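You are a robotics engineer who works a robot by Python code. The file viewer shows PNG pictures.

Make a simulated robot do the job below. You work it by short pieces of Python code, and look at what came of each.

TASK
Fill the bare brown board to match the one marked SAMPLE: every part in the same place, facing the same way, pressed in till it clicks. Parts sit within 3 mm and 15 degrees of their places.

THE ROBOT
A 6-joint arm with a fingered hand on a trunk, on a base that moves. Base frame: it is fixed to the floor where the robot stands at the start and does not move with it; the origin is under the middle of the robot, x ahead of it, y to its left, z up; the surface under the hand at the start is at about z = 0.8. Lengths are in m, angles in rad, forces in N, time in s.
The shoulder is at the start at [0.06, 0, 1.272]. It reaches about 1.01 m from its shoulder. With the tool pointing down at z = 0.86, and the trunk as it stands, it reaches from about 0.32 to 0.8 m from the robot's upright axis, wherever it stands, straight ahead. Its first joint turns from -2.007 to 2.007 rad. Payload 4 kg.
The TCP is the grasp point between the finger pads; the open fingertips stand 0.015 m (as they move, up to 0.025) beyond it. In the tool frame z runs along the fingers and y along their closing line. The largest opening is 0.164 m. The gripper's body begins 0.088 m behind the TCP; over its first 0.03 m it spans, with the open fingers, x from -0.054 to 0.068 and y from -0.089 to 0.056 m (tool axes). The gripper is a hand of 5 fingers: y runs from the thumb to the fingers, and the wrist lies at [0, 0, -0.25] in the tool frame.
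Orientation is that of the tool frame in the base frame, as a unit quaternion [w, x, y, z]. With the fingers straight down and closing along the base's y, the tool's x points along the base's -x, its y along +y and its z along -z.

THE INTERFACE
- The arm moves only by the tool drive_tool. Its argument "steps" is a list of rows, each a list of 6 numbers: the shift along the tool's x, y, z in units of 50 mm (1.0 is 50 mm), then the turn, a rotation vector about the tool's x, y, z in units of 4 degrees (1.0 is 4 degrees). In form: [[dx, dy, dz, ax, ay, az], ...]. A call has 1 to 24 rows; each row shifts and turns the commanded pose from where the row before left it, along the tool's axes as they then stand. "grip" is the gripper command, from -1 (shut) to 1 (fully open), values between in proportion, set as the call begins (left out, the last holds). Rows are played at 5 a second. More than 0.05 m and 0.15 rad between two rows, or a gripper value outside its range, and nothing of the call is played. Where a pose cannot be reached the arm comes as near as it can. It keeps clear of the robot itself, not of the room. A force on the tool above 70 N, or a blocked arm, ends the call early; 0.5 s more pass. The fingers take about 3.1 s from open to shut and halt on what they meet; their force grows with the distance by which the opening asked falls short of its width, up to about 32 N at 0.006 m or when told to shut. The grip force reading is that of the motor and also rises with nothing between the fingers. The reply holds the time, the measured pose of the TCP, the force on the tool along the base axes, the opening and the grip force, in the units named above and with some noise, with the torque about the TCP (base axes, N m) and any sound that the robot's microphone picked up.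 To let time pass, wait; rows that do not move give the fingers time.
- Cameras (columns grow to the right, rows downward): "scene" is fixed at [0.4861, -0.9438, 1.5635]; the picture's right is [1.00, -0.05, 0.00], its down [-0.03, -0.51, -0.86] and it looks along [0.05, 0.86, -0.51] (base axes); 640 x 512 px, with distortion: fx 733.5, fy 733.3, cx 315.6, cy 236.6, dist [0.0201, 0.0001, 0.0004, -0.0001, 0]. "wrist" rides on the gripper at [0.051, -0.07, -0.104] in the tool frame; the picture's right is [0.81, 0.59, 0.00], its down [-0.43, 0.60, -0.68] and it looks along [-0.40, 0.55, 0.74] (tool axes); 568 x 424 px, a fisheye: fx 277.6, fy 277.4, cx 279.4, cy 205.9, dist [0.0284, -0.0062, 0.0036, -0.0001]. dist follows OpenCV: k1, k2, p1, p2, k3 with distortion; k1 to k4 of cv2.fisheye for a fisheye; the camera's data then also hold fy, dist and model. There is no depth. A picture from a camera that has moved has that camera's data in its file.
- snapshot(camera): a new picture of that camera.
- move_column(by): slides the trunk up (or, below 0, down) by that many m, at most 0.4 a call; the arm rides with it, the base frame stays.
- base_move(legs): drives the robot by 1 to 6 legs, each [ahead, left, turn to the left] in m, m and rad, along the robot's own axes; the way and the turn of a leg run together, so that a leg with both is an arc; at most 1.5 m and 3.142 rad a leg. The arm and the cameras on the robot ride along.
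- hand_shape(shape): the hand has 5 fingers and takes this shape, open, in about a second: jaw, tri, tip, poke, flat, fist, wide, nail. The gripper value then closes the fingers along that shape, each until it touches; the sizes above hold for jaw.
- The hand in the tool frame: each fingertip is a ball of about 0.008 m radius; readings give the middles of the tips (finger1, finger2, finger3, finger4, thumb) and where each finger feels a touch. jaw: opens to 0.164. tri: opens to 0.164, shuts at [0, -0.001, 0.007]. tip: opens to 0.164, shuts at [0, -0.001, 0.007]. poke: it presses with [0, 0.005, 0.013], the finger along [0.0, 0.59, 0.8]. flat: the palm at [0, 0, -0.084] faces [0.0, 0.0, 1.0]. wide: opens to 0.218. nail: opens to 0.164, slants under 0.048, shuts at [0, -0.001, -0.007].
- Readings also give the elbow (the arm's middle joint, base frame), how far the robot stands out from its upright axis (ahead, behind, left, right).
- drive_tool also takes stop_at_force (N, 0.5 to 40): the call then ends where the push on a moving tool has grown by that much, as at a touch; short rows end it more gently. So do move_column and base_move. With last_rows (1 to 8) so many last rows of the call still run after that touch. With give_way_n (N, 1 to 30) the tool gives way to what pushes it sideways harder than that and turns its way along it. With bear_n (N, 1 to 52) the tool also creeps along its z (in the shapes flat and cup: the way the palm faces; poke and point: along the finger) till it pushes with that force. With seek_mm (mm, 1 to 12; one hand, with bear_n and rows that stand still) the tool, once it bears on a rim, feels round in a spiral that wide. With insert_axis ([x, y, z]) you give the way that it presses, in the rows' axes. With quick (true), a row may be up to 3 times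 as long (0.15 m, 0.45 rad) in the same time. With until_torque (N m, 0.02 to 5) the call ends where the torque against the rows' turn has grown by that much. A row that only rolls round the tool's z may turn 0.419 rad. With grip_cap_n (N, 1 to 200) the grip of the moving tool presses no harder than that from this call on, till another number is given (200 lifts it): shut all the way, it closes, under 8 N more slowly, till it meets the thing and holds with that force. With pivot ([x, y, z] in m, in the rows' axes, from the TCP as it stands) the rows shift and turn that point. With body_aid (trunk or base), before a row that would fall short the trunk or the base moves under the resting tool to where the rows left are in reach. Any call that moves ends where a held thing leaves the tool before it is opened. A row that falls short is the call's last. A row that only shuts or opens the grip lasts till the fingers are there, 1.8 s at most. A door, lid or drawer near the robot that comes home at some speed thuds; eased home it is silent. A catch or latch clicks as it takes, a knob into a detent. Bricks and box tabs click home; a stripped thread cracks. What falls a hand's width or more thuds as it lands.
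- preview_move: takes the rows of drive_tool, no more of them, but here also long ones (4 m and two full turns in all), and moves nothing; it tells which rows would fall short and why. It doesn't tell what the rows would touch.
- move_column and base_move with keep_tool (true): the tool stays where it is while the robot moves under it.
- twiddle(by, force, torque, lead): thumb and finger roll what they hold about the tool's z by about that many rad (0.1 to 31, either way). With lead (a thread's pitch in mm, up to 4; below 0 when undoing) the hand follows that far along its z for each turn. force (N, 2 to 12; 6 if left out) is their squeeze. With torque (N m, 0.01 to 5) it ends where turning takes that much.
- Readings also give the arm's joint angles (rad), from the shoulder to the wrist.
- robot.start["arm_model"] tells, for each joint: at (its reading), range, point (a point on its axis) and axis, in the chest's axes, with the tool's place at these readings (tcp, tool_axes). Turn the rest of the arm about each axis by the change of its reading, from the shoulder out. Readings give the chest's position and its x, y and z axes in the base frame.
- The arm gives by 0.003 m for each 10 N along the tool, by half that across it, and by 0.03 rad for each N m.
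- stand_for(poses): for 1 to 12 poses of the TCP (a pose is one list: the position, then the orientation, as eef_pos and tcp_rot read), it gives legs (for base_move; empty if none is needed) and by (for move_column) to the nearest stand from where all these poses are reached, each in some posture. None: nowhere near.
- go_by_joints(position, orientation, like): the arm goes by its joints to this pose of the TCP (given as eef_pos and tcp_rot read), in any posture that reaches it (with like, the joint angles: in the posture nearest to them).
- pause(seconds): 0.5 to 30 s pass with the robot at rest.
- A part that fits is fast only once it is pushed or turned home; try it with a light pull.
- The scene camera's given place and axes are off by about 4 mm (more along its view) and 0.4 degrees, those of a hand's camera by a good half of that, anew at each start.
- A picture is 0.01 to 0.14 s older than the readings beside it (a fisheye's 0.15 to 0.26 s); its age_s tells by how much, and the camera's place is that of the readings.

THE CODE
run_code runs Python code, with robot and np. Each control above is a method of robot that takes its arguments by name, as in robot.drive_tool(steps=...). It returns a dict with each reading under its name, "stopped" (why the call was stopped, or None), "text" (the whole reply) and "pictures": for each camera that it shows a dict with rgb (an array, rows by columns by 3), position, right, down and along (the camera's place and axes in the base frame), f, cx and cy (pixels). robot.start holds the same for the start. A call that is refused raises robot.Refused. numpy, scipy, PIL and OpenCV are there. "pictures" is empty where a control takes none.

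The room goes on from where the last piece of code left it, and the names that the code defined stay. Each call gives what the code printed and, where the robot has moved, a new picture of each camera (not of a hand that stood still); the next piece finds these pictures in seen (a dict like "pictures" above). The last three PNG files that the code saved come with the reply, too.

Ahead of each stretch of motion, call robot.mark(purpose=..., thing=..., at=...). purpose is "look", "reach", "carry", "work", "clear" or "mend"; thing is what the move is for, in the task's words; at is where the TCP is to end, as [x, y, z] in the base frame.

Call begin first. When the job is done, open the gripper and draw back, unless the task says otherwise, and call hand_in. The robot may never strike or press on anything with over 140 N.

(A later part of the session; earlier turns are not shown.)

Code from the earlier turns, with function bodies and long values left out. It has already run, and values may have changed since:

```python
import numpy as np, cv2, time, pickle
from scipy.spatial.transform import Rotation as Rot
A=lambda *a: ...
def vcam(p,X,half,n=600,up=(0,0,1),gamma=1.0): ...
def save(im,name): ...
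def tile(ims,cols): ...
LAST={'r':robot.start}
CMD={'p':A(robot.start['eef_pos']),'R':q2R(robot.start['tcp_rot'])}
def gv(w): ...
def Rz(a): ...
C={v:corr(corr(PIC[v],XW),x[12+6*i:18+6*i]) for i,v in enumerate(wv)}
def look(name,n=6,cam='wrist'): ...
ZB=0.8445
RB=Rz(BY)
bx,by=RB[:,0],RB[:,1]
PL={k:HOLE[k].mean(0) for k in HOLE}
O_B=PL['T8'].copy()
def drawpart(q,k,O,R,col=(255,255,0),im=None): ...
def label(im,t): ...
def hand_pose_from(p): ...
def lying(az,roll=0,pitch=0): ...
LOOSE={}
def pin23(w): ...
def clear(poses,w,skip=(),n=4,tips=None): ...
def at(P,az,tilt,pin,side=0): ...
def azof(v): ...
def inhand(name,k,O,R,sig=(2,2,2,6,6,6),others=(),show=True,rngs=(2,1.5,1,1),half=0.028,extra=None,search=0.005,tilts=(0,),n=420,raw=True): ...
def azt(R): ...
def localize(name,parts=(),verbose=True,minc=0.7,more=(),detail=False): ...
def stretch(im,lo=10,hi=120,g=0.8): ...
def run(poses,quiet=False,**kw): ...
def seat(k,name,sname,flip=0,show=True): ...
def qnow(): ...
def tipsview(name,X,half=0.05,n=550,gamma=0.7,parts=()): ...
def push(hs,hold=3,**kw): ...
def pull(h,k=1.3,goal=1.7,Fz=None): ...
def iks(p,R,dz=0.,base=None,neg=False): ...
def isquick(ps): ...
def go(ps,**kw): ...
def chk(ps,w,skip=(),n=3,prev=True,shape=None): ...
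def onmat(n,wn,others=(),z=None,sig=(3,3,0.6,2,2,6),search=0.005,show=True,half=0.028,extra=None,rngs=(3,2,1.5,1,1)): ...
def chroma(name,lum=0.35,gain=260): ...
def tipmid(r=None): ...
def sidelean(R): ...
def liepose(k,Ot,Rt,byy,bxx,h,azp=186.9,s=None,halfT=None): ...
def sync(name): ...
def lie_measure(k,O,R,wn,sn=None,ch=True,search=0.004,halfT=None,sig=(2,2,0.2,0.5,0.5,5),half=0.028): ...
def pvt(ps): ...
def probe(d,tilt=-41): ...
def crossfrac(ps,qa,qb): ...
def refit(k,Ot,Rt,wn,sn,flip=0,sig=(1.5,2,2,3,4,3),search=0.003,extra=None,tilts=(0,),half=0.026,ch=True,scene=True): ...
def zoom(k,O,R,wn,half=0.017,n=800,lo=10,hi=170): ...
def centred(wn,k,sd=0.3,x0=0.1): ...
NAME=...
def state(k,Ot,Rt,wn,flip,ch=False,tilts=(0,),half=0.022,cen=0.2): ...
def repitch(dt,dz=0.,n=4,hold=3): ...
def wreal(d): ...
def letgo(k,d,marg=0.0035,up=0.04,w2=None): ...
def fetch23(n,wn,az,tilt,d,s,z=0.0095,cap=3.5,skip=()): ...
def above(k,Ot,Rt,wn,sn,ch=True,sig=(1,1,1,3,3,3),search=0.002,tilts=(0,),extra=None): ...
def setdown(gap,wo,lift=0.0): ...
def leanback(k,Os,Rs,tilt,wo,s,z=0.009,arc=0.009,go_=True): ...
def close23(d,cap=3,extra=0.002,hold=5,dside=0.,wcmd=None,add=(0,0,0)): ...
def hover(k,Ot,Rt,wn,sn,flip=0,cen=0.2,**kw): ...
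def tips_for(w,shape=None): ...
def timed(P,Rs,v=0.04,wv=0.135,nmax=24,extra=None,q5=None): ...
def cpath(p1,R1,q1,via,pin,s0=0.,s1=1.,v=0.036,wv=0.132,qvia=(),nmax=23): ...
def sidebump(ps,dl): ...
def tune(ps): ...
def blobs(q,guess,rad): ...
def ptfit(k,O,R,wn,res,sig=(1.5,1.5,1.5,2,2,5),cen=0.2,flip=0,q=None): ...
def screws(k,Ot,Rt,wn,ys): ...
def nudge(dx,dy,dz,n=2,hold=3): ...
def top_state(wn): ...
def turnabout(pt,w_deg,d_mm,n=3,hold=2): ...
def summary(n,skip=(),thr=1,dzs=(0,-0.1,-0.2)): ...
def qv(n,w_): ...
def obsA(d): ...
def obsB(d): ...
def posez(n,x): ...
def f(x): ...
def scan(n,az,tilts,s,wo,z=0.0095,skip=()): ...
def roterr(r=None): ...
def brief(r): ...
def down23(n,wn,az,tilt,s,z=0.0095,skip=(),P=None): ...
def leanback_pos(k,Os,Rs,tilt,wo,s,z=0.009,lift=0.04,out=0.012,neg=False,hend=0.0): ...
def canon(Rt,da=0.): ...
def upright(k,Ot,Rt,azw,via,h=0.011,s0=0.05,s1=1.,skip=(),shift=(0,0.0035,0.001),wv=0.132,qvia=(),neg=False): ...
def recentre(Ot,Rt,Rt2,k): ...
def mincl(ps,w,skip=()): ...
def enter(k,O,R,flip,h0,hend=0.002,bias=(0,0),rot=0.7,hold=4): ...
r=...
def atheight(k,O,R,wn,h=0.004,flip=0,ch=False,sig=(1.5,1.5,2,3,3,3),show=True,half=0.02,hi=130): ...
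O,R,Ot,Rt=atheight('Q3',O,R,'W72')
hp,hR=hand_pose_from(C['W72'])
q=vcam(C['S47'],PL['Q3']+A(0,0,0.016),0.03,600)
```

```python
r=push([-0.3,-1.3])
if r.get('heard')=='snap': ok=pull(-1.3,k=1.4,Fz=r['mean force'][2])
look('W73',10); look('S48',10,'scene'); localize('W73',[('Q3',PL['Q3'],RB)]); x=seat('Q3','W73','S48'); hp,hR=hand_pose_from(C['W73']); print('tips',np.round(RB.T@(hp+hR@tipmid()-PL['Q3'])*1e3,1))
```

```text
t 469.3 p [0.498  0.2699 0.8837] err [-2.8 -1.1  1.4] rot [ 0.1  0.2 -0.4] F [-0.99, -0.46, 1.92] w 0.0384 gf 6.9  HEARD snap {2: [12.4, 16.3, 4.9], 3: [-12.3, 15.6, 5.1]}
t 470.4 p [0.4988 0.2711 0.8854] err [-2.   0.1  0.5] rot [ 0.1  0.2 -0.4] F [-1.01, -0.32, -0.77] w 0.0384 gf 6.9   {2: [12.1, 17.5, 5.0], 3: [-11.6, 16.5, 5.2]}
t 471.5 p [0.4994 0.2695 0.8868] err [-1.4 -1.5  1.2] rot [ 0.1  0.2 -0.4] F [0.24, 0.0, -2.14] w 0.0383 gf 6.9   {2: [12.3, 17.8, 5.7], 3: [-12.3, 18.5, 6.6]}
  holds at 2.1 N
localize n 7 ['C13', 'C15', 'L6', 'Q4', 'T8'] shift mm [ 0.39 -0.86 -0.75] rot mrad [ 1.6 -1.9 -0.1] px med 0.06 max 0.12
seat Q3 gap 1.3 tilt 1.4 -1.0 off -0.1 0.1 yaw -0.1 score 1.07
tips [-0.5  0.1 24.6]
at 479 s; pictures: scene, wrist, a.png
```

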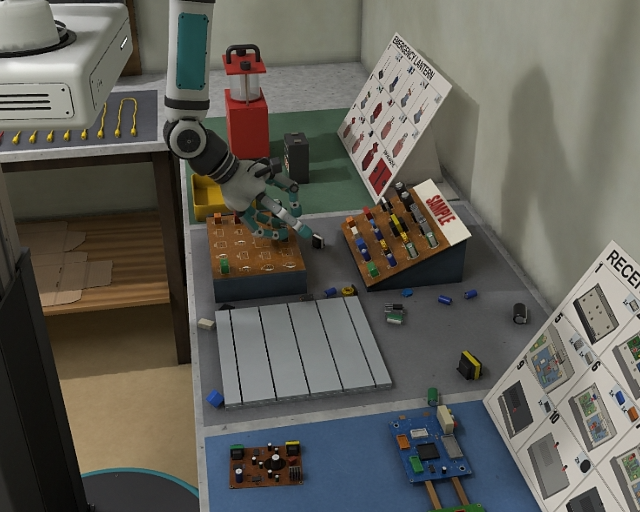

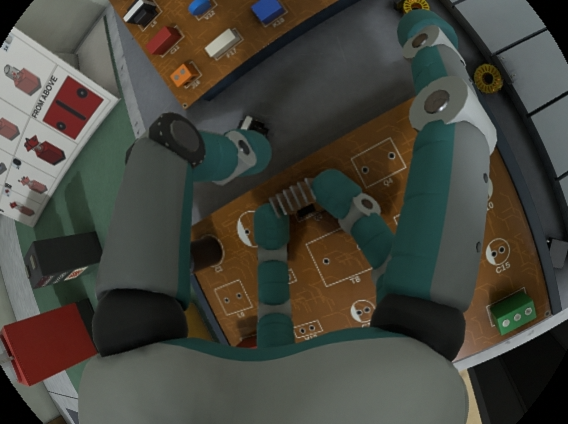

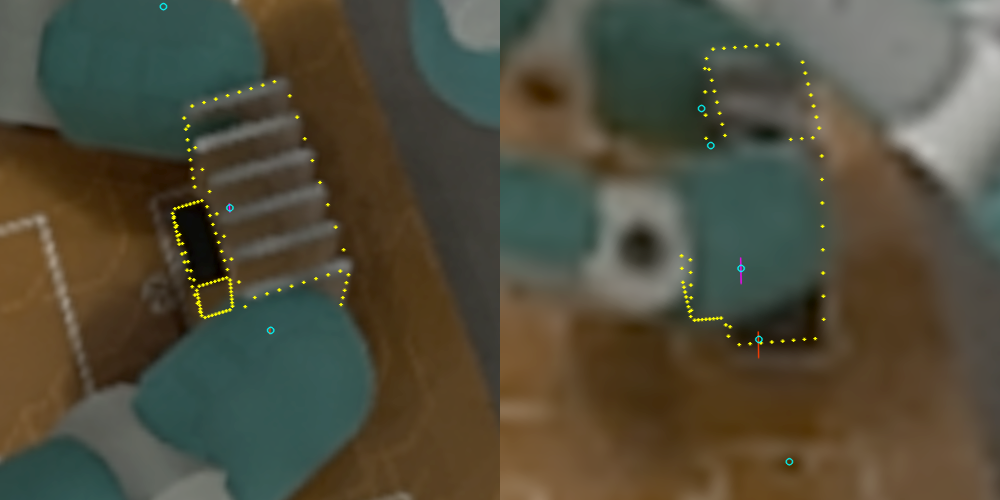

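```python
r=letgo('Q3',0.0234,marg=0.003,up=0.03)
look('W74',8); look('S49',8,'scene'); localize('W74'); sync('W74'); seat('Q3','W74','S49',show=False); print(roterr())
wo=wreal(0.030+0.009); az=azof(LOOSE['hs1']['R'][:,2])-90
P,pin=scan('hs1',az,(8,12,16,20),0.015,wo)
p,R=at(P+A(0,-0.006,0.035),az,14,pin); q1,m=iks(p,R); P0=CMD['p']+CMD['R']@pin
ps=cpath(p,R,q1,[(0.2,P0+A(0.005,-0.04,0.02)),(0.55,A(0.58,0.09,0.925)),(0.85,A(0.668,0.068,0.875))],pin,s0=0.05,s1=0.85,v=0.04)
chk(ps+[at(P,az,14,pin)],wo,skip=['hs1','table'],n=4)
```

```text
t 481.3 p [0.507  0.2711 0.9228] err [-2.1 -1.1  0.9] rot [ 0.2  0.2 -0.2] F [0.1, 0.3, 0.9] w 0.0577 gf 0.1   
localize n 8 ['C13', 'D7', 'L6', 'Q4', 'T8', 'V12'] shift mm [ 1.65  1.22 -1.29] rot mrad [ 2.3 -0.6 -3.7] px med 0.06 max 0.27
seat Q3 gap 0.2 tilt -1.0 -0.3 off -0.2 -0.0 yaw -1.7 score 1.28
[ 0.1781  0.2044 -0.1842]
8 [(13.4, 'plate', 'f1.0', 0), (15.6, 'grn1', 'f3.0', 0), (20.2, 'sample', 'f2.1', 0)] [-0.15  1.38  1.43 -0.36  0.39 -0.96] 1.03
12 [(15.6, 'grn1', 'f3.0', 0), (17.0, 'plate', 'f2.1', 0), (17.5, 'sample', 'f2.1', 0)] [-0.18  1.39  1.41 -0.47  0.45 -0.83] 0.97
16 [(14.9, 'sample', 'f2.1', 0), (15.6, 'grn1', 'f3.0', 0), (16.9, 'plate', 'f2.1', 0)] [-0.21  1.4   1.39 -0.55  0.52 -0.73] 0.9
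20 [(12.2, 'sample', 'f2.1', 0), (15.5, 'sJ20', 'f2.2', 0), (15.6, 'grn1', 'f3.0', 0)] [-0.24  1.42  1.35 -0.6   0.59 -0.65] 0.82
19 rows, max 36 mm 0.13 rad clear [(13.9, 'bQ3', 'f3.0', 0), (15.6, 'grn1', 'f3.0', 18), (16.2, 'sample', 'f2.1', 18), (17.0, 'plate', 'f2.1', 18)]
  preview: every row is in reach
at 481 s; pictures: scene, wrist
```

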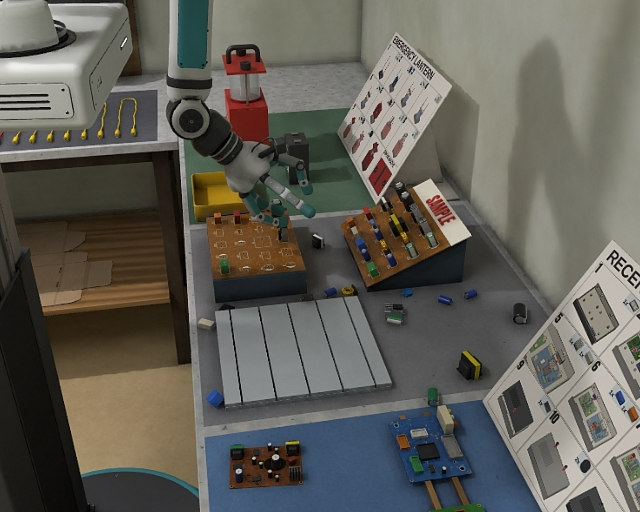

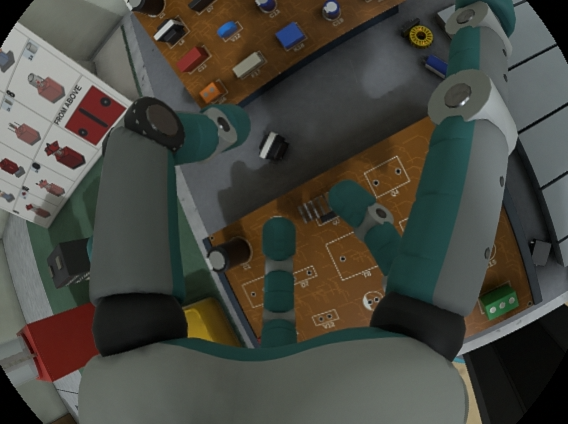

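```python
robot.mark(purpose='reach',thing=NAME['Q4'],at=list(p)); r=go(ps,grip=gv(wo))
look('W75',10); look('S50',6,'scene')
ims=onmat('hs1','W75',[],sig=(3,3,0.4,1,1,4),show=False)
for n in ('grn1','blu1','V12'):
    keep=dict(LOOSE[n]); ims+=onmat(n,'W75',show=False,half=0.028)[:1]; LOOSE[n]=keep
save(tile(ims,5),'a.png')
```

```text
t 485.4 p [0.6686 0.0374 0.8612] err [-2.6 -3.   2.2] rot [-0.2 -0.  -0.3] F [-0.1, -0.3, -0.1] w 0.0728 gf 0.1   
  q [-0.185, 1.288, 0.0, 1.508, -0.522, 0.48, -0.768]
hs1 centre [0.6786 0.0812 0.8073] moved [3.1 2.  0.2] az 171.0 pitch -0.4 roll 0.3 score 0.39
grn1 centre [0.6772 0.0554 0.8065] moved [1.8 2.1 0. ] az -19.5 pitch 1.0 roll 0.6 score 0.58
blu1 centre [0.7755 0.1064 0.8047] moved [ 3.7  2.3 -0.2] az 139.6 pitch -1.9 roll -0.4 score 0.60
V12 centre [0.7128 0.1379 0.8019] moved [1.1 2.4 0.1] az 50.7 pitch 0.7 roll 0.8 score 0.51
at 485 s; pictures: scene, wrist, a.png
```

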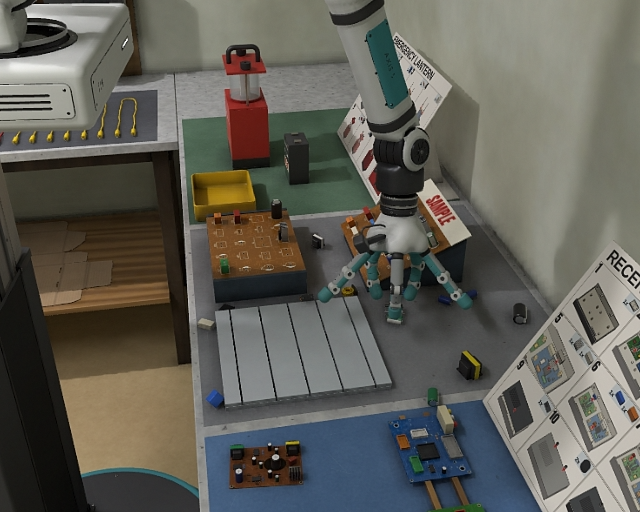

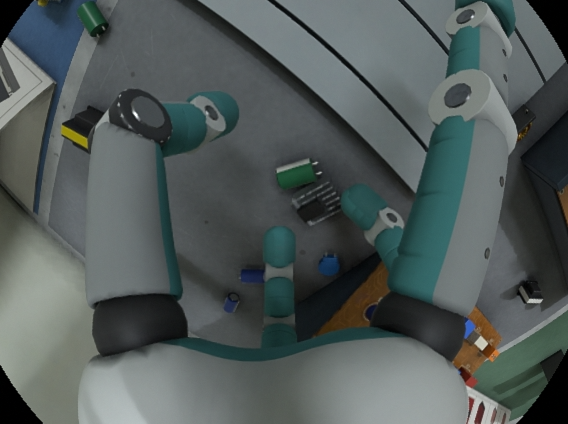

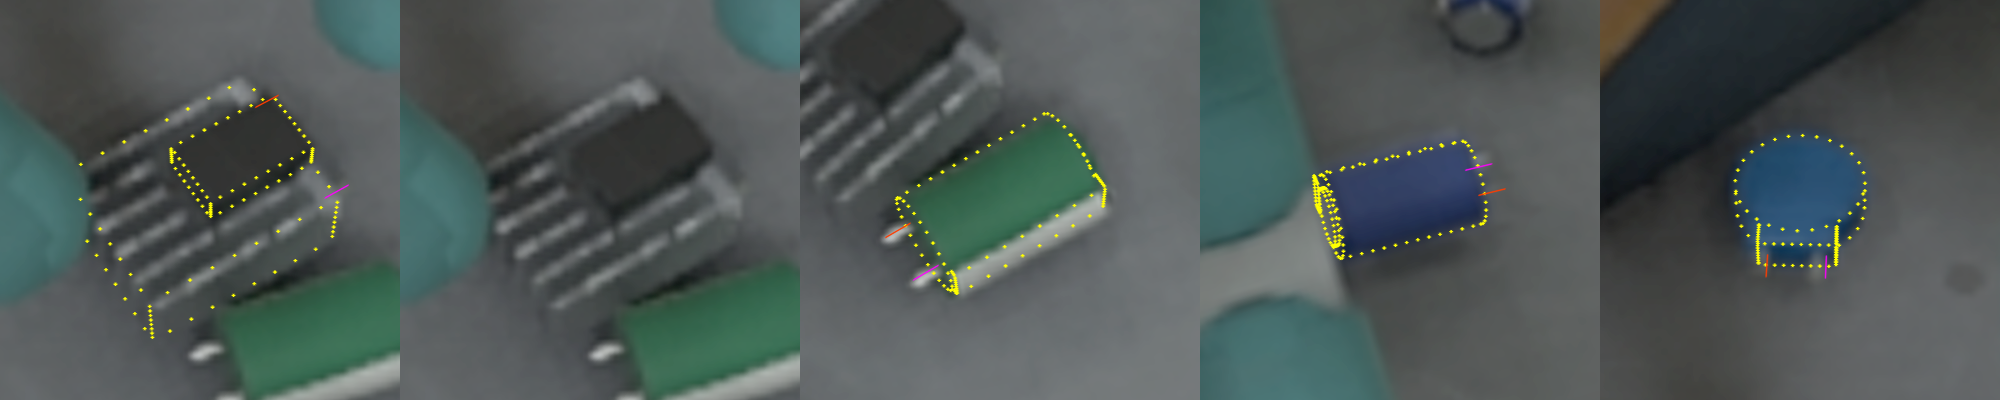

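```python
o=LOOSE['hs1']; c0=o['O']+o['R'][:,2]*0.015; o['R']=lying(172.5,180); o['O']=c0-o['R'][:,2]*0.015; sync('W75')
r=down23('hs1','W75',82.5,14,0.015,z=0.0098)
look('W76',8); O,R,Ot,Rt=inhand('W76','Q3',o['O'],o['R'],sig=(2,2,0.5,1,1,2),search=0.003,show=False)
tp=(A(LAST['r']['fingertips'])[[1,2]]-Ot)@Rt*1e3; print('tips in part',np.round(tp,1).tolist())
save(tipsview('W76',O+R[:,2]*0.014,half=0.04,n=600,parts=[('Q3',O,R)]),'a.png')
m_=tp.mean(0); corr_=R@(A(-1.0,0,15)-m_)/1e3; print(corr_)
if r['wrist_force'][2]<2.5 and np.linalg.norm(corr_)<0.004:
    r=close23(0.030,4.5,add=corr_,extra=0.0035,hold=6)
    look('W77',8); O,R,Ot,Rt=inhand('W77','Q3',O,R,sig=(2,2,1,2,2,3),search=0.003,show=False)
    print('tips in part',np.round((A(LAST['r']['fingertips'])[[1,2,4]]-Ot)@Rt*1e3,1).tolist())
    save(tipsview('W77',O+R[:,2]*0.014,half=0.04,n=600,parts=[('Q3',O,R)]),'b.png')
```

```text
4 rows, max 14 mm 0.00 rad clear [(2.9, 'hs1', 'f3.0', 2), (14.2, 'sample', 'f2.1', 3), (16.0, 'grn1', 'f2.0', 3)]
t 486.7 p [0.6748 0.0476 0.8238] err [ 0.8 -0.2  0.5] rot [ 0.1 -0.  -0.2] F [0.2, 0.5, 3.9] w 0.073 gf 0.0   {2: [22.1, 37.2, 14.8], 3: [-20.8, 37.9, 14.6]}
fit [-0.33 -0.25  0.28  0.32 -0.03  1.15] sd [0.22 0.26 0.42 0.56 0.75 1.07] n [108]
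 score 0.40 base [0.6925 0.0784 0.807 ] axis [-0.9907  0.1361  0.0004] yaz -97.8 | tool: base [-13.9  35.1   7.3] axis [ 1.      0.001  -0.0016]
tips in part [[-0.9, -0.5, 40.2], [-1.3, -1.7, -11.9]]
[-0.001  -0.001  -0.0001]
at 487 s; pictures: scene, wrist, a.png
```

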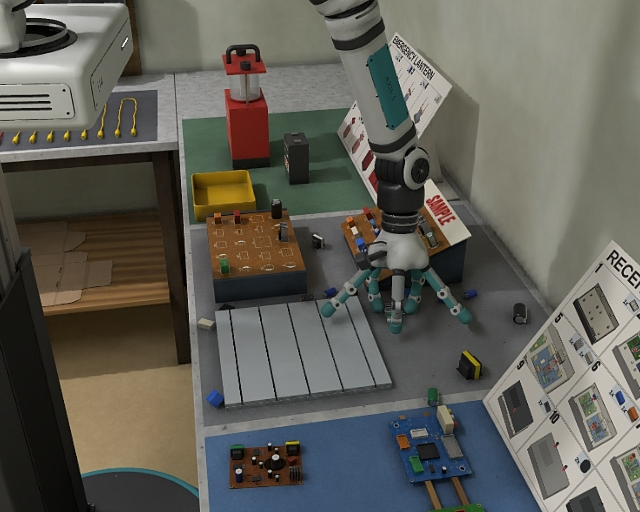

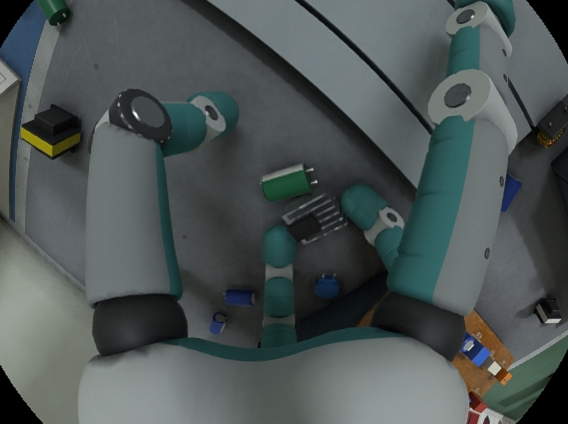

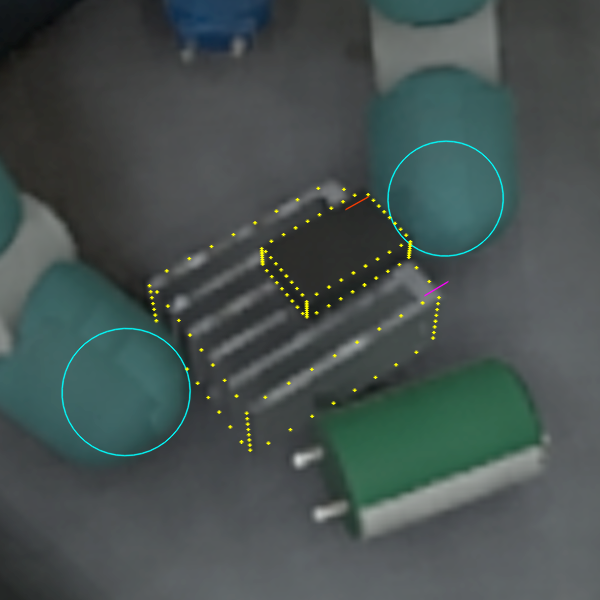

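```python
r=close23(0.030,4.5,add=corr_*0.7+A(0,0,0.0012),extra=0.0035,hold=6)
look('W77',8); O,R,Ot,Rt=inhand('W77','Q3',O,R,sig=(2,2,0.7,2,2,3),search=0.003,show=False)
print('tips in part',np.round((A(LAST['r']['fingertips'])[[1,2,4]]-Ot)@Rt*1e3,1).tolist())
save(tipsview('W77',O+R[:,2]*0.014,half=0.04,n=600,parts=[('Q3',O,R)]),'b.png')
LOOSE.pop('hs1'); sync('W77')
p,R1,Os,Rs=liepose('Q3',Ot,Rt,15,-86,0.008,halfT=0.0081); q1,m=iks(p,R1); print(azt(R1),sidelean(R1),q1,m)
pin=tipmid(); P0=CMD['p']+CMD['R']@pin; P1=p+R1@pin
ps=cpath(p,R1,q1,[(0.18,P0+A(-0.001,0,0.04)),(0.45,A(0.57,0.08,0.90)),(0.72,A(0.41,0.19,0.905)),(0.88,P1+A(0,-0.005,0.025))],pin,s0=0.15,s1=0.9,v=0.036)
chk(ps,0.05)
```

```text
t 488.6 p [0.6746 0.0536 0.8215] err [ 0.1 -2.6 -0.7] rot [-0.1 -0.  -0.1] F [0.2, -0.8, 0.5] w 0.0486 gf 4.6   {2: [15.0, 25.7, 6.2], 3: [-16.2, 26.2, 6.9]}
  tips [[21.7, 24.0, 6.3], [-21.8, 24.7, 5.9], [0.2, -26.9, 4.6]]
fit [-0.01 -0.25  0.75 -0.95  1.63  1.15] sd [0.31 0.28 0.56 0.54 1.06 0.98] n [103]
 score 0.53 base [0.6937 0.0758 0.8076] axis [-0.9925  0.1188 -0.0275] yaz -96.9 | tool: base [-15.8  26.1   7.9] axis [ 0.9995 -0.0086  0.0309]
tips in part [[-3.1, 1.1, 37.4], [-2.1, 1.0, -6.1], [-14.6, 50.9, 16.3]]
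(96.05285030153752, 11.876032037500716) 1.627760101583787 [-0.9373  1.1298  0.      2.0359 -0.6806  0.1888 -0.0599] 0.5297218742766345
15 rows, max 35 mm 0.07 rad clear [(5.7, 'table', 'f2.0', 0), (8.8, 'board', 'f3.0', 14), (10.9, 'grn1', 'f2.0', 0)]
  preview: every row is in reach
at 493 s; pictures: scene, wrist, b.png
```

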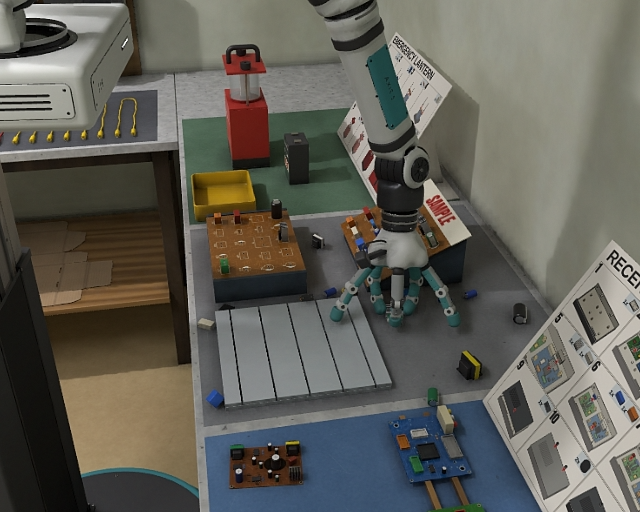

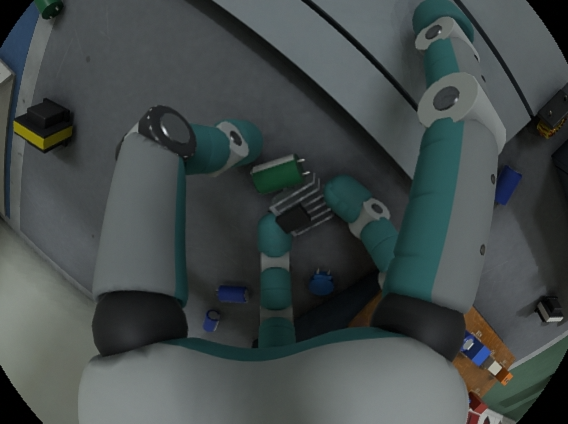

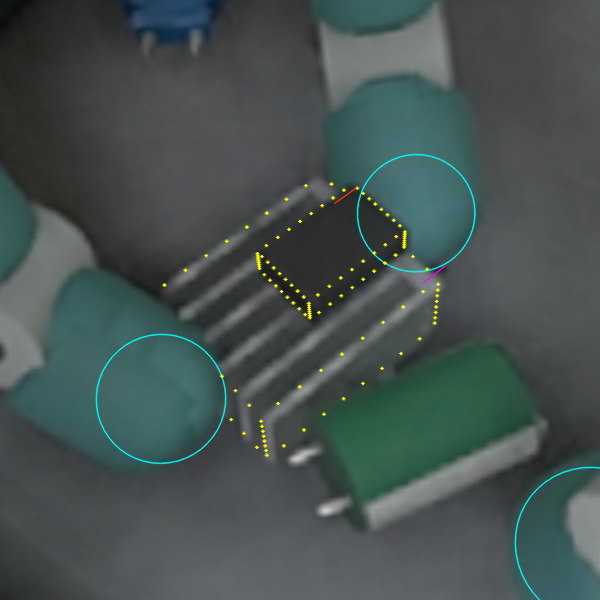

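```python
ps=cpath(p,R1,q1,[(0.18,P0+A(-0.001,0.004,0.04)),(0.45,A(0.57,0.08,0.90)),(0.72,A(0.41,0.19,0.905)),(0.88,P1+A(0,-0.005,0.025))],pin,s0=0.15,s1=0.9,v=0.036)
robot.mark(purpose='carry',thing=NAME['Q4'],at=list(p)); r=go(ps)
O,R,Ot,Rt=above('Q3',Ot,Rt,'W78','S51',ch=False,tilts=(-6,0,6))
```

```text
t 496.8 p [0.3749 0.2439 0.874 ] err [-1.2 -0.1 -0.2] rot [ 0.3 -0.3 -0.4] F [-0.4, 0.5, -0.6] w 0.0486 gf 4.8   {2: [14.8, 25.0, 5.9], 3: [-15.7, 25.3, 6.2]}
  q [-0.939, 1.129, 0.0, 2.04, -0.709, 0.182, -0.023]
localize n 7 ['C10', 'C13', 'C15', 'C5', 'K18', 'T8'] shift mm [-0.46 -1.25 -1.19] rot mrad [-0.5  0.3 -0.5] px med 0.16 max 0.20
hand-cmd [ 0.2  2.  -0.1]
 score 0.55 base [0.3894 0.2709 0.8615] axis [-0.9941 -0.1045 -0.0307] yaz -83.9 | tool: base [-15.8  25.5   7.2] axis [0.9986 0.0056 0.0547]
  low point 7.2 mm tips 18.7 tips in part [-2.2  0.6 15.6]
at 503 s; pictures: scene, wrist, a.png
```

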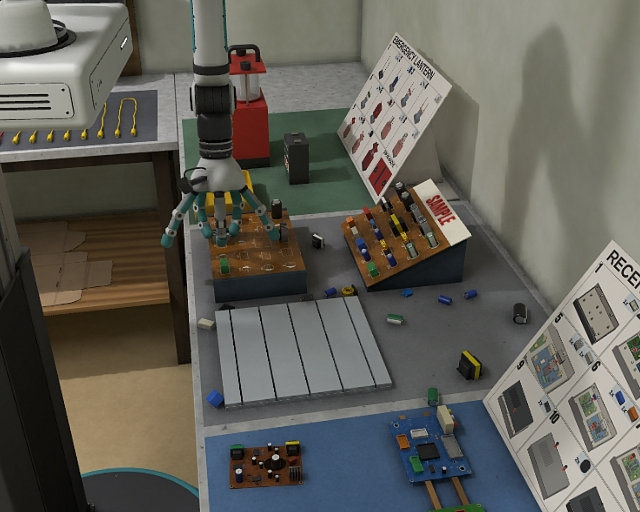

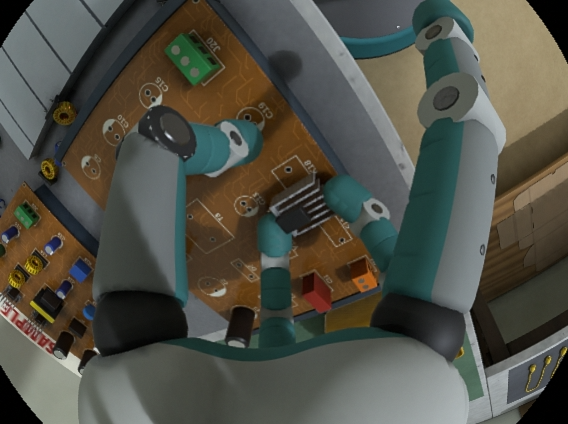

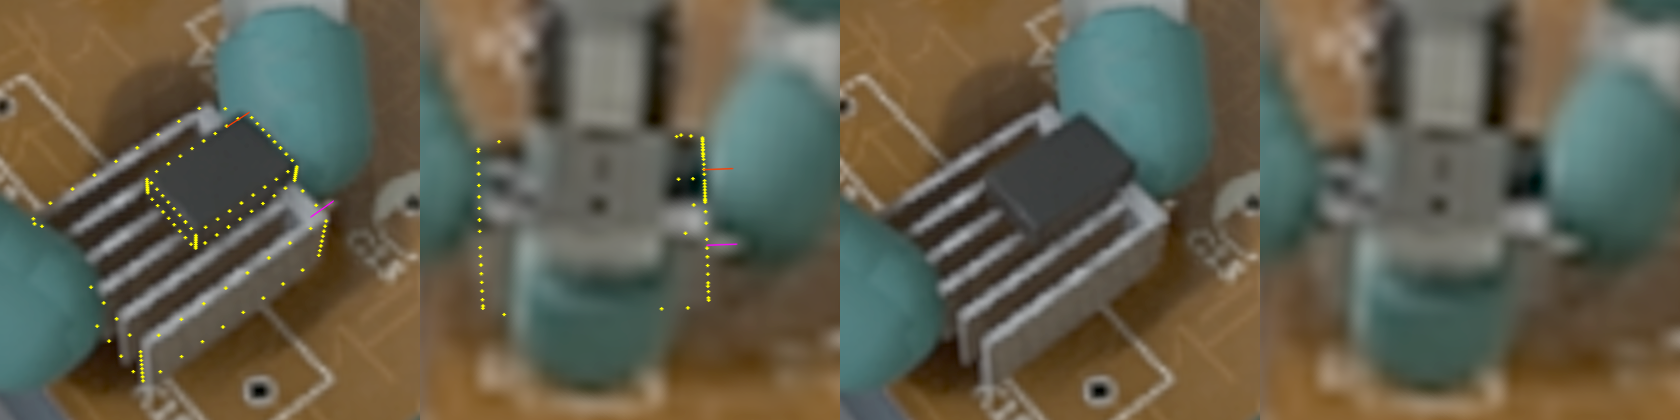

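```python
def setdown(gap,wo,lift=0.0,up=0.0):
    p0=CMD['p'].copy(); Rc=CMD['R']; n=max(2,int(gap/0.004)+1)
    ps=[(p0-A(0,0,(gap-0.0002)*s),Rc) for s in np.sin(np.arange(1,n+1)/n*np.pi/2)]
    r=run(ps+[ps[-1]])
    p0=CMD['p'].copy(); d=-Rc[:,1]*(pin23(wo)[1]-tipmid()[1])+A(0,0,lift)
    r=run([(p0+d*s,Rc) for s in (0.2,0.55,0.9,1)]+([(p0+d+A(0,0,up*s),Rc) for s in (0.25,0.7,1)] if up else []),grip=gv(wo)); print('  tips',np.round(A(r['fingertips'])[[1,2,4]]*1e3,1).tolist()); return r
robot.mark(purpose='carry',thing=NAME['Q4'],at=list(CMD['p']-A(0,0,0.008)))
r=setdown(0.0084,wreal(0.030+0.007),0.0005,up=0.018)
Os,Rs=lie_measure('Q3',O,lying(186,180),'W79','S52',ch=False,halfT=0.0081)
def leanback_pos(k,Os,Rs,tilt,wo,s,z=0.009,lift=0.04,out=0.012,neg=False,hend=0.0,up0=0.02,wv=0.19,s0=0.08):
    pin=pin23(wo); azs=azof(Rs[:,2])+180; Pp=Os+Rs[:,2]*s; Pp[2]=ZB+z; P0=CMD['p']+CMD['R']@pin
    pb,Rb=at(Pp+A(0,0,hend),azs,tilt,pin); qb,mb=iks(pb,Rb,neg=neg); print('  q',np.round(qb,2),round(mb,2),'from',np.round(qnow(),2))
    ps=cpath(pb,Rb,qb,[(0.1,P0+A(0,0,up0)),(0.45,Pp+A(0,0,lift)-bx*out),(0.85,Pp+A(0,0,0.016+hend*0.5)-bx*0.003)],pin,s0=s0,s1=0.88,wv=wv)
    LOOSE['st']=dict(k=k,O=Os,R=Rs); chk(ps,wo,n=5,prev=False); print('  mid',clear(ps[2:-3],wo,n=3)); LOOSE.pop('st')
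    t=pvt(ps); print('  ',t); return ps,Pp,t.startswith('every')
wo=wreal(0.0234+0.006)
ps,Pp,ok=leanback_pos('Q3',Os,Rs,-41.5,wo,0.0235,hend=0.009,up0=0.008,s0=0.0,wv=0.21)
```

```text
t 504.5 p [0.3757 0.2468 0.8659] err [-0.6  0.8 -0. ] rot [ 0.1 -0.2 -0.3] F [0.5, -0.6, 0.1] w 0.0486 gf 4.3   {2: [14.7, 24.4, 5.5], 3: [-15.9, 24.3, 7.1]}
t 506.6 p [0.3774 0.2341 0.8869] err [-0.  -2.   0.4] rot [ 0.2 -0.2 -0.3] F [0.0, 0.2, 0.6] w 0.0702 gf 0.1   
  tips [[25.0, 35.9, 6.2], [-25.3, 34.9, 5.8], [0.4, -43.4, 7.0]]
localize n 10 ['C13', 'C15', 'C19', 'D7', 'K18', 'L14', 'L9', 'T8', 'm'] shift mm [ 0.92  0.28 -0.91] rot mrad [0.3 0.8 1. ] px med 0.15 max 0.56
hand-cmd [ 0.5 -0.4 -0. ]
st centre [0.375  0.2681 0.8526] moved [ 0.5 -1.2  0. ] az -174.2 pitch -0.1 roll -0.1 score 0.40
  in board frame [-61.4  15.2   8.1] tips [-76.8  16.4  28.9]
  q [-1.5   1.41  0.    2.1  -2.09  0.85 -2.65] 0.36 from [-0.91  1.1   0.    2.07 -0.72  0.19 -0.05]
23 rows, max 10 mm 0.22 rad clear [(3.3, 'st', 'f2.0', 22), (9.7, 'bJ16', 'th.0', 15), (10.0, 'board', 'f2.0', 22), (12.1, 'table', 'th.0', 22), (12.8, 'bC1', 'f4.0', 5)]
  mid [(10.0, 'bJ16', 'th.0', 12), (11.2, 'st', 'f3.0', 0), (11.5, 'board', 'th.0', 14)]
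   every row is in reach
at 507 s; pictures: scene, wrist, a.png
```

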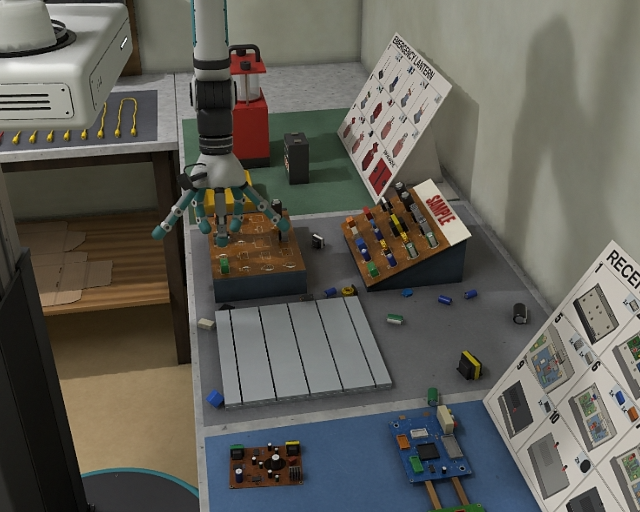

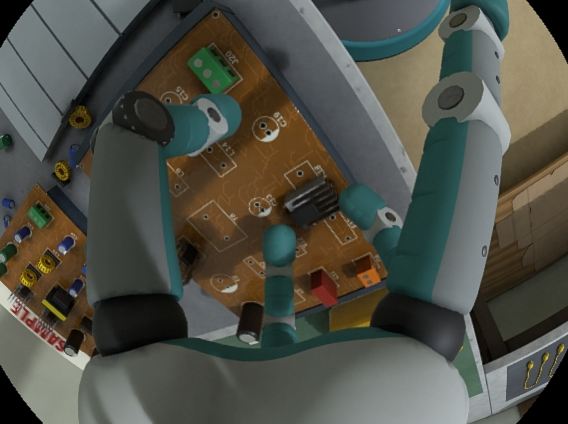

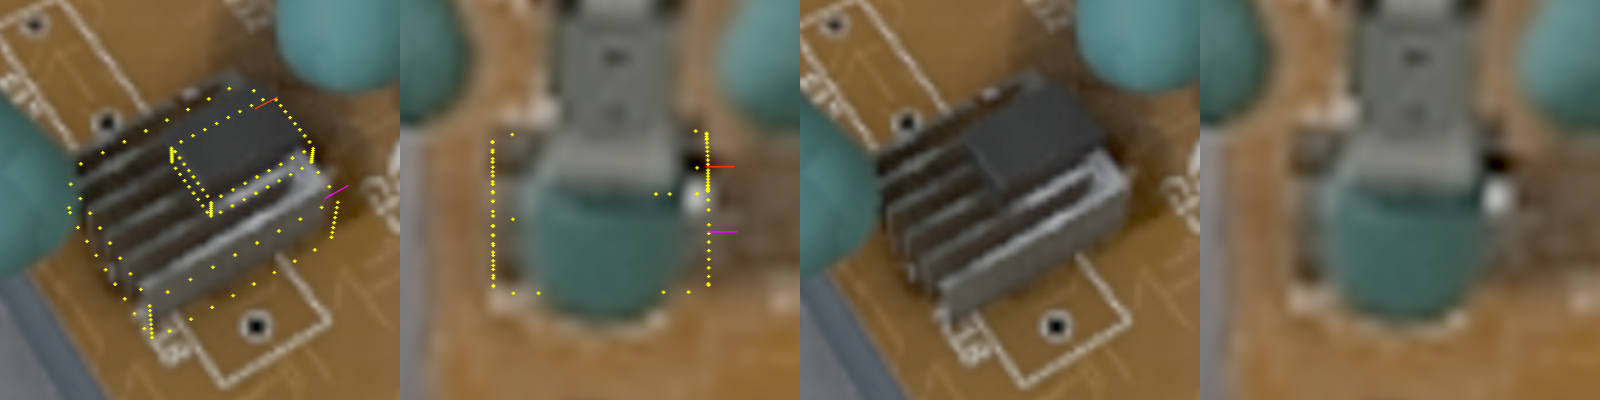

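```python
LOOSE['st']=dict(k='Q3',O=Os+by*0.003,R=Rs); onmat('st','W79',['S52'],sig=(1.5,1.5,0.2,0.5,0.5,3),search=0,rngs=(1.5,1,1)); o=LOOSE.pop('st'); Os,Rs=o['O'],o['R']; print(np.round(RB.T@(Os-O_B)*1e3,1))
ps,Pp,ok=leanback_pos('Q3',Os,Rs,-41.5,wo,0.0235,hend=0.009,up0=0.012,s0=0.0,wv=0.21,lift=0.052)
if ok:
    robot.mark(purpose='reach',thing=NAME['Q4'],at=list(ps[-1][0])); r=go(ps+[ps[-1]],grip=gv(wo))
    look('W80',10); look('S53',8,'scene')
    O,R,Ot,Rt=inhand('W80','Q3',Os,Rs,sig=(0.5,2,2,0.5,0.5,1),search=0.003,show=False)
    print('tips in part',np.round((A(LAST['r']['fingertips'])[[1,2]]-Ot)@Rt*1e3,1).tolist())
    save(tile([tipsview('W80',Pp,half=0.035,n=600,parts=[('Q3',O,R)]),tipsview('S53',Pp,half=0.035,n=600,parts=[('Q3',Os,Rs)])],2),'b.png')
```

```text
st centre [0.3748 0.2709 0.8526] moved [ 0.2 -0.2  0. ] az -174.8 pitch -0.3 roll -0.1 score 0.36
[-61.3  17.9   8.2]
  q [-1.51  1.41  0.    2.09 -2.07  0.84 -2.66] 0.34 from [-0.91  1.1   0.    2.07 -0.72  0.19 -0.05]
23 rows, max 10 mm 0.22 rad clear [(3.3, 'st', 'f2.0', 22), (10.0, 'board', 'f2.0', 22), (12.1, 'table', 'th.0', 22), (16.0, 'bJ16', 'th.0', 15), (20.9, 'bC1', 'f4.0', 5)]
  mid [(12.5, 'st', 'f3.0', 17), (16.1, 'board', 'th.0', 15), (16.2, 'bJ16', 'th.0', 13)]
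   every row is in reach
t 511.5 p [0.3377 0.2676 0.8476] err [-2.2 -0.1 -0.7] rot [-0.   0.  -0.1] F [0.4, 0.8, 0.0] w 0.0566 gf 0.1   
  q [-1.524, 1.408, 0.0, 2.089, -2.056, 0.836, -2.655]
fit [-0.14  0.21  0.61 -0.76 -0.18 -0.1 ] sd [0.47 0.15 0.1  0.37 0.35 0.56] n [128]
 score 0.59 base [0.3892 0.2722 0.8516] axis [-0.9945 -0.1047 -0.0014] yaz -84.0 | tool: base [-0.8 42.  31.1] axis [-0.016  -0.7499 -0.6614]
tips in part [[-9.9, -23.0, 25.4], [-10.1, 20.5, 25.4]]
at 512 s; pictures: scene, wrist, a.png, b.png
```

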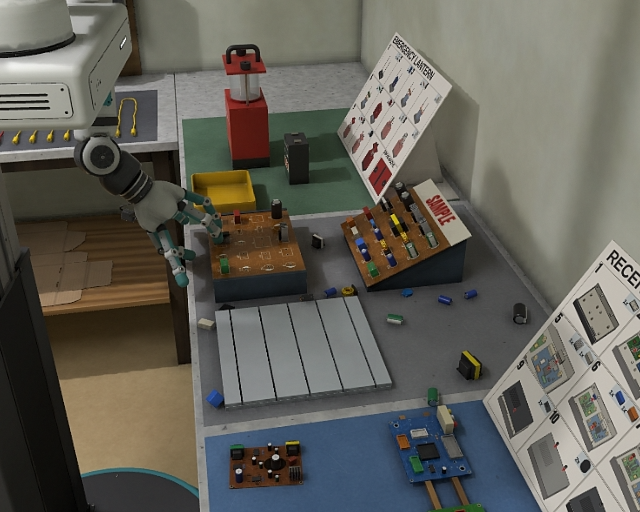

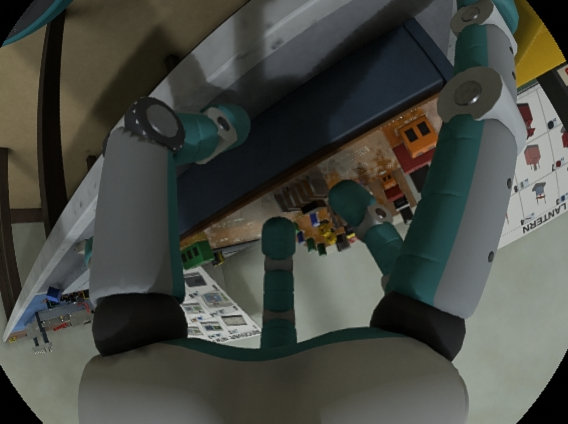

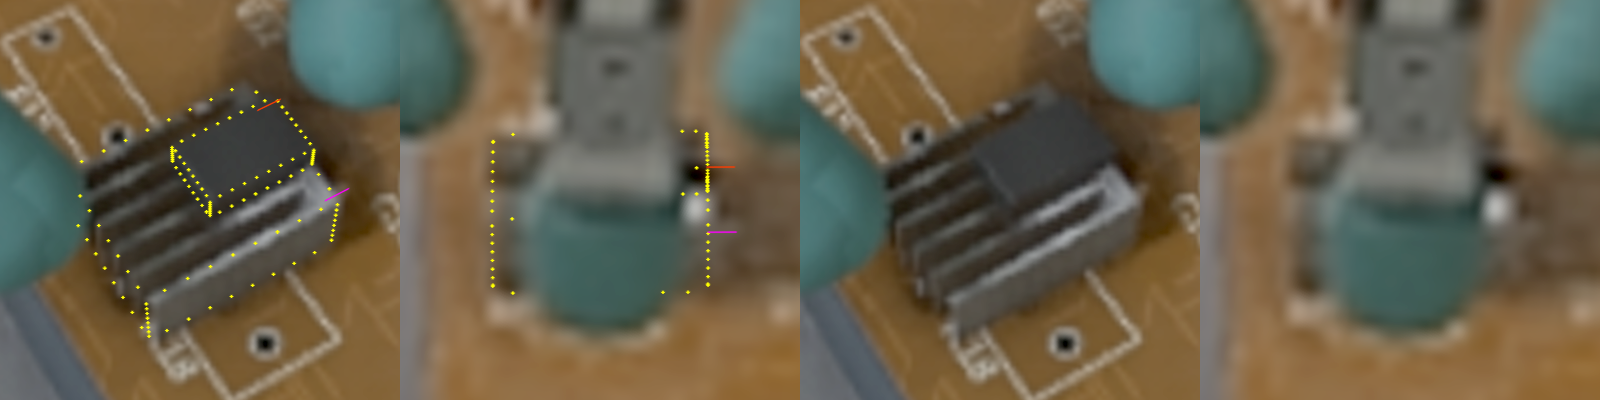

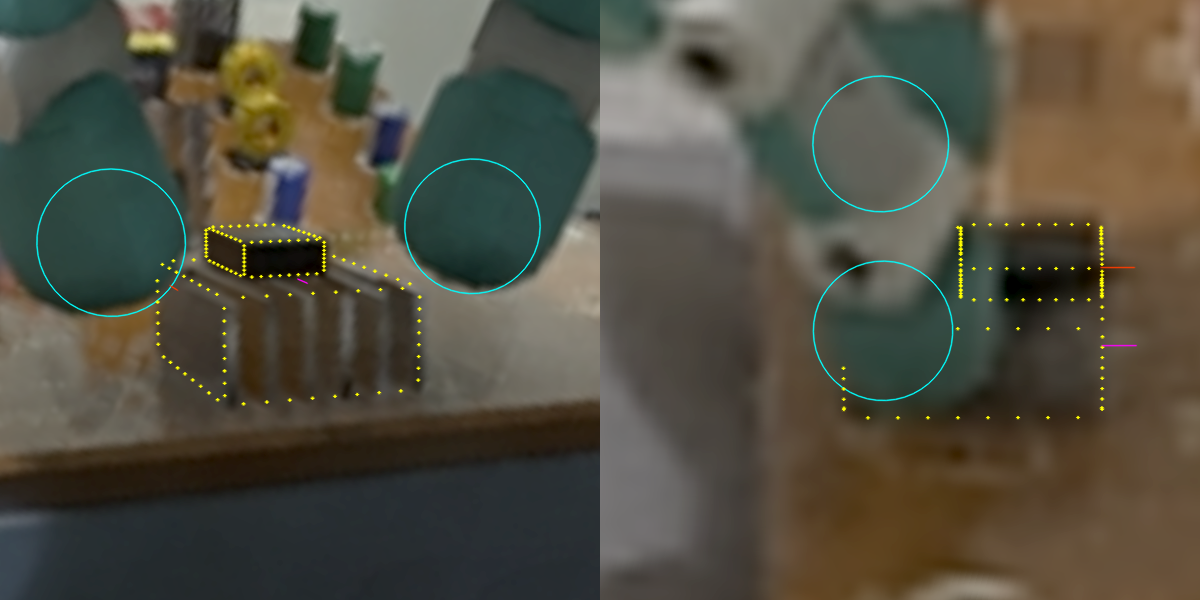

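```python
d=-by*0.001+bx*0.0005-A(0,0,0.008); p0=CMD['p'].copy()
r=run([(p0+d*s,CMD['R']) for s in (0.45,0.85,1,1)])
r=close23(0.0234,3.5,extra=0.0025)
look('W81',8); O,R,Ot,Rt=inhand('W81','Q3',O,R,sig=(0.7,1.5,1.5,1,3,1),search=0.002,show=False,extra=centred('W81','Q3'))
print('tips in part',np.round((A(LAST['r']['fingertips'])[[1,2]]-Ot)@Rt*1e3,1).tolist())
save(tipsview('W81',Pp,half=0.035,n=600,parts=[('Q3',O,R)]),'a.png')
Rt2=canon(Rt,2.0); Ot=recentre(Ot,Rt,Rt2,'Q4'); Rt=Rt2
ps,flip,Ot2,ok=upright('Q4',Ot,Rt,187,lambda P0,P1:[(0.1,P0+A(-0.003,0,0.016)),(0.5,P0+A(0.01,-0.015,0.072)),(0.82,P1+A(-0.02,0,0.034))],s0=0.08,s1=0.88,wv=0.19)
if ok and mincl(ps,0.035)>8 and r['grasp_force']>2.5:
    robot.mark(purpose='carry',thing=NAME['Q4'],at=list(ps[-1][0]))
    r=go(ps+[ps[-1]],grip_cap_n=7); print(np.round(A(r['fingertips'])[[1,2,4]]*1e3,1).tolist())
    if not r['stopped']: O,R,Ot,Rt=hover('Q4',Ot2,Rt,'W82','S54',flip,tilts=(-8,0,8),ch=False,half=0.03)
```

```text
t 513.4 p [0.3407 0.2662 0.8404] err [ 0.2 -0.6  0.1] rot [ 0.   0.  -0.3] F [0.5, -0.1, 1.0] w 0.0566 gf 0.1   
t 515.2 p [0.3447 0.2663 0.8459] err [-0.7 -1.   1.2] rot [ 0.1 -0.  -0.3] F [0.5, 0.3, 1.1] w 0.0415 gf 3.7   {2: [13.6, 21.4, 8.1], 3: [-14.0, 21.1, 7.9]}
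  tips [[19.0, 22.6, 6.1], [-18.0, 22.2, 6.3], [0.4, -24.5, 4.4]]
fit [-0.24  0.15  0.73  0.16 -2.56 -0.91] sd [0.56 0.17 0.12 0.59 0.59 0.65] n [107]
 score 0.54 base [0.389  0.2711 0.8539] axis [-0.9938 -0.1022  0.0433] yaz -84.2 | tool: base [ 0.4 39.6 23.6] axis [-0.0146 -0.7203 -0.6935]
tips in part [[-0.5, -19.0, 24.2], [-0.7, 18.0, 24.8]]
flip 0 [-173.1   44.1] side 0.0 [-0.85  1.28  0.    2.17 -2.56  1.01  0.24] 0.3
20 rows, max 20 mm 0.18 rad clear [(6.4, 'board', 'f2.0', 0), (9.2, 'bQ3', 'f3.0', 19), (17.4, 'table', 'th.0', 0)]
  at the end [(9.8, 'bQ3', 'f3.0', 0), (11.9, 'board', 'f2.0', 0), (39.2, 'bC1', 'f4.0', 0)]
  part clear [(3.8, 'board'), (24.3, 'bQ3'), (52.5, 'bC11')]
   would fall short: row 11, 12, 13, 14, 15, 16, 17, 18, 19, 20 (row 11: the arm would meet the robot's body; short by 0.008 m and 0.105 rad
at 520 s; pictures: scene, wrist, a.png
```

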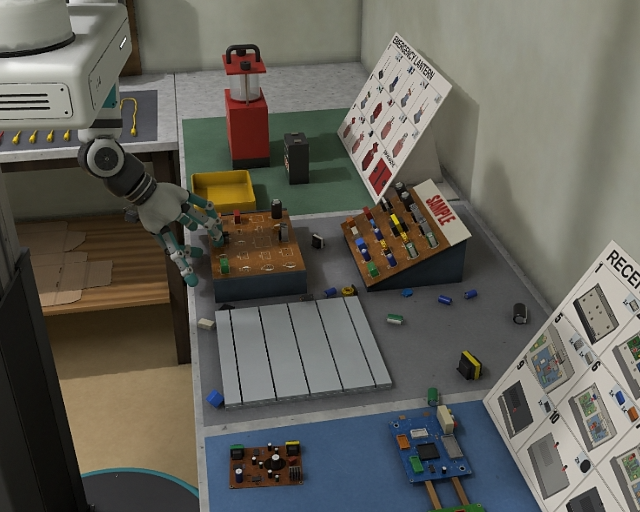

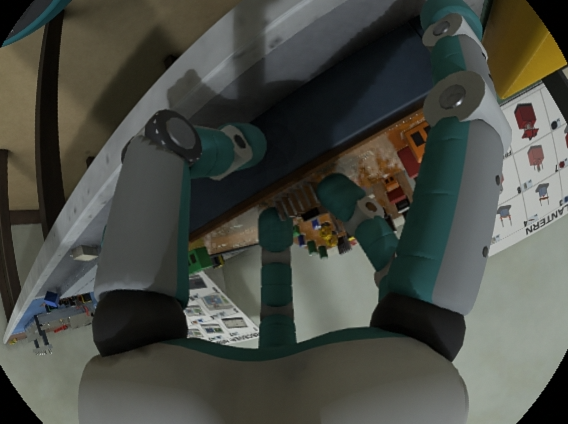

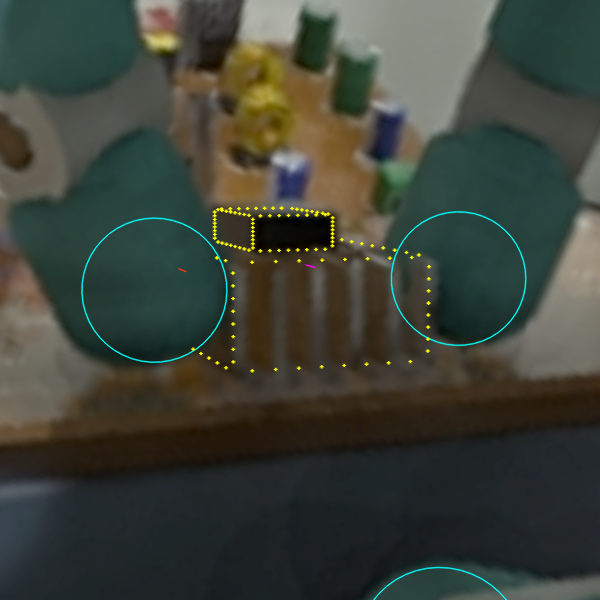

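```python
for via,qv_ in ((lambda P0,P1:[(0.1,P0+A(-0.003,0,0.016)),(0.5,P0+A(0.025,0.008,0.068)),(0.82,P1+A(-0.012,0.008,0.04))],[(0.5,(-2.2,0.72,-1.2))]),(lambda P0,P1:[(0.1,P0+A(-0.003,0,0.016)),(0.5,P0+A(0.05,0.01,0.068)),(0.82,P1+A(-0.005,0.008,0.04))],[(0.5,(-2.2,0.55,-1.2))])):
    ps,flip,Ot2,ok=upright('Q4',Ot,Rt,187,via,s0=0.08,s1=0.9,wv=0.19,qvia=qv_)
    if ok and mincl(ps,0.035)>7: break
if ok and mincl(ps,0.035)>7:
    robot.mark(purpose='carry',thing=NAME['Q4'],at=list(ps[-1][0]))
    r=go(ps+[ps[-1]],grip_cap_n=7); print(np.round(A(r['fingertips'])[[1,2,4]]*1e3,1).tolist())
    if not r['stopped']: O,R,Ot,Rt=hover('Q4',Ot2,Rt,'W82','S54',flip,tilts=(-8,0,8),ch=False,half=0.03)
```

```text
flip 0 [-173.1   44.1] side 0.0 [-0.85  1.28  0.    2.17 -2.56  1.01  0.24] 0.3
20 rows, max 23 mm 0.18 rad clear [(6.4, 'board', 'f2.0', 0), (9.2, 'bQ3', 'f3.0', 19), (17.5, 'table', 'th.0', 0)]
  at the end [(9.8, 'bQ3', 'f3.0', 0), (11.9, 'board', 'f2.0', 0), (39.2, 'bC1', 'f4.0', 0)]
  part clear [(3.8, 'board'), (22.3, 'bQ3'), (52.9, 'bC11')]
   every row is in reach
t 526.9 p [0.5047 0.2235 0.8965] err [-2.2 -0.6 -0.4] rot [ 0.1  0.1 -0. ] F [0.6, 0.5, -1.1] w 0.0373 gf 7.1   {2: [11.3, 18.0, 5.9], 3: [-11.7, 18.5, 6.0]}
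  q [-0.864, 1.279, 0.0, 2.173, -2.555, 1.018, 0.25]
[[17.8, 17.4, 5.8], [-18.3, 18.2, 5.8], [0.3, -20.9, 3.6]]
localize n 9 ['C13', 'C2', 'C5', 'D7', 'L14', 'L6', 'L9', 'T8'] shift mm [1.54 0.96 0.44] rot mrad [-0.2 -1.5 -0.4] px med 0.08 max 0.26
hand-cmd [-0.4  0.7 -0.7]
 score 0.60 base [0.498  0.2232 0.8547] axis [-0.0084  0.0247  0.9997] yaz 96.3 | tool: base [ 0.7 35.1 23.7] axis [-0.0274 -0.6931 -0.7203]
off mm [ 0.4  0.2 10.2] pins [0.4 0.1 5.2] rot deg [-1.5 -0.3 -0.6]
tips in part [[0.5, -17.8, 24.7], [-0.4, 18.3, 25.1]]
at 535 s; pictures: scene, wrist, a.png
```

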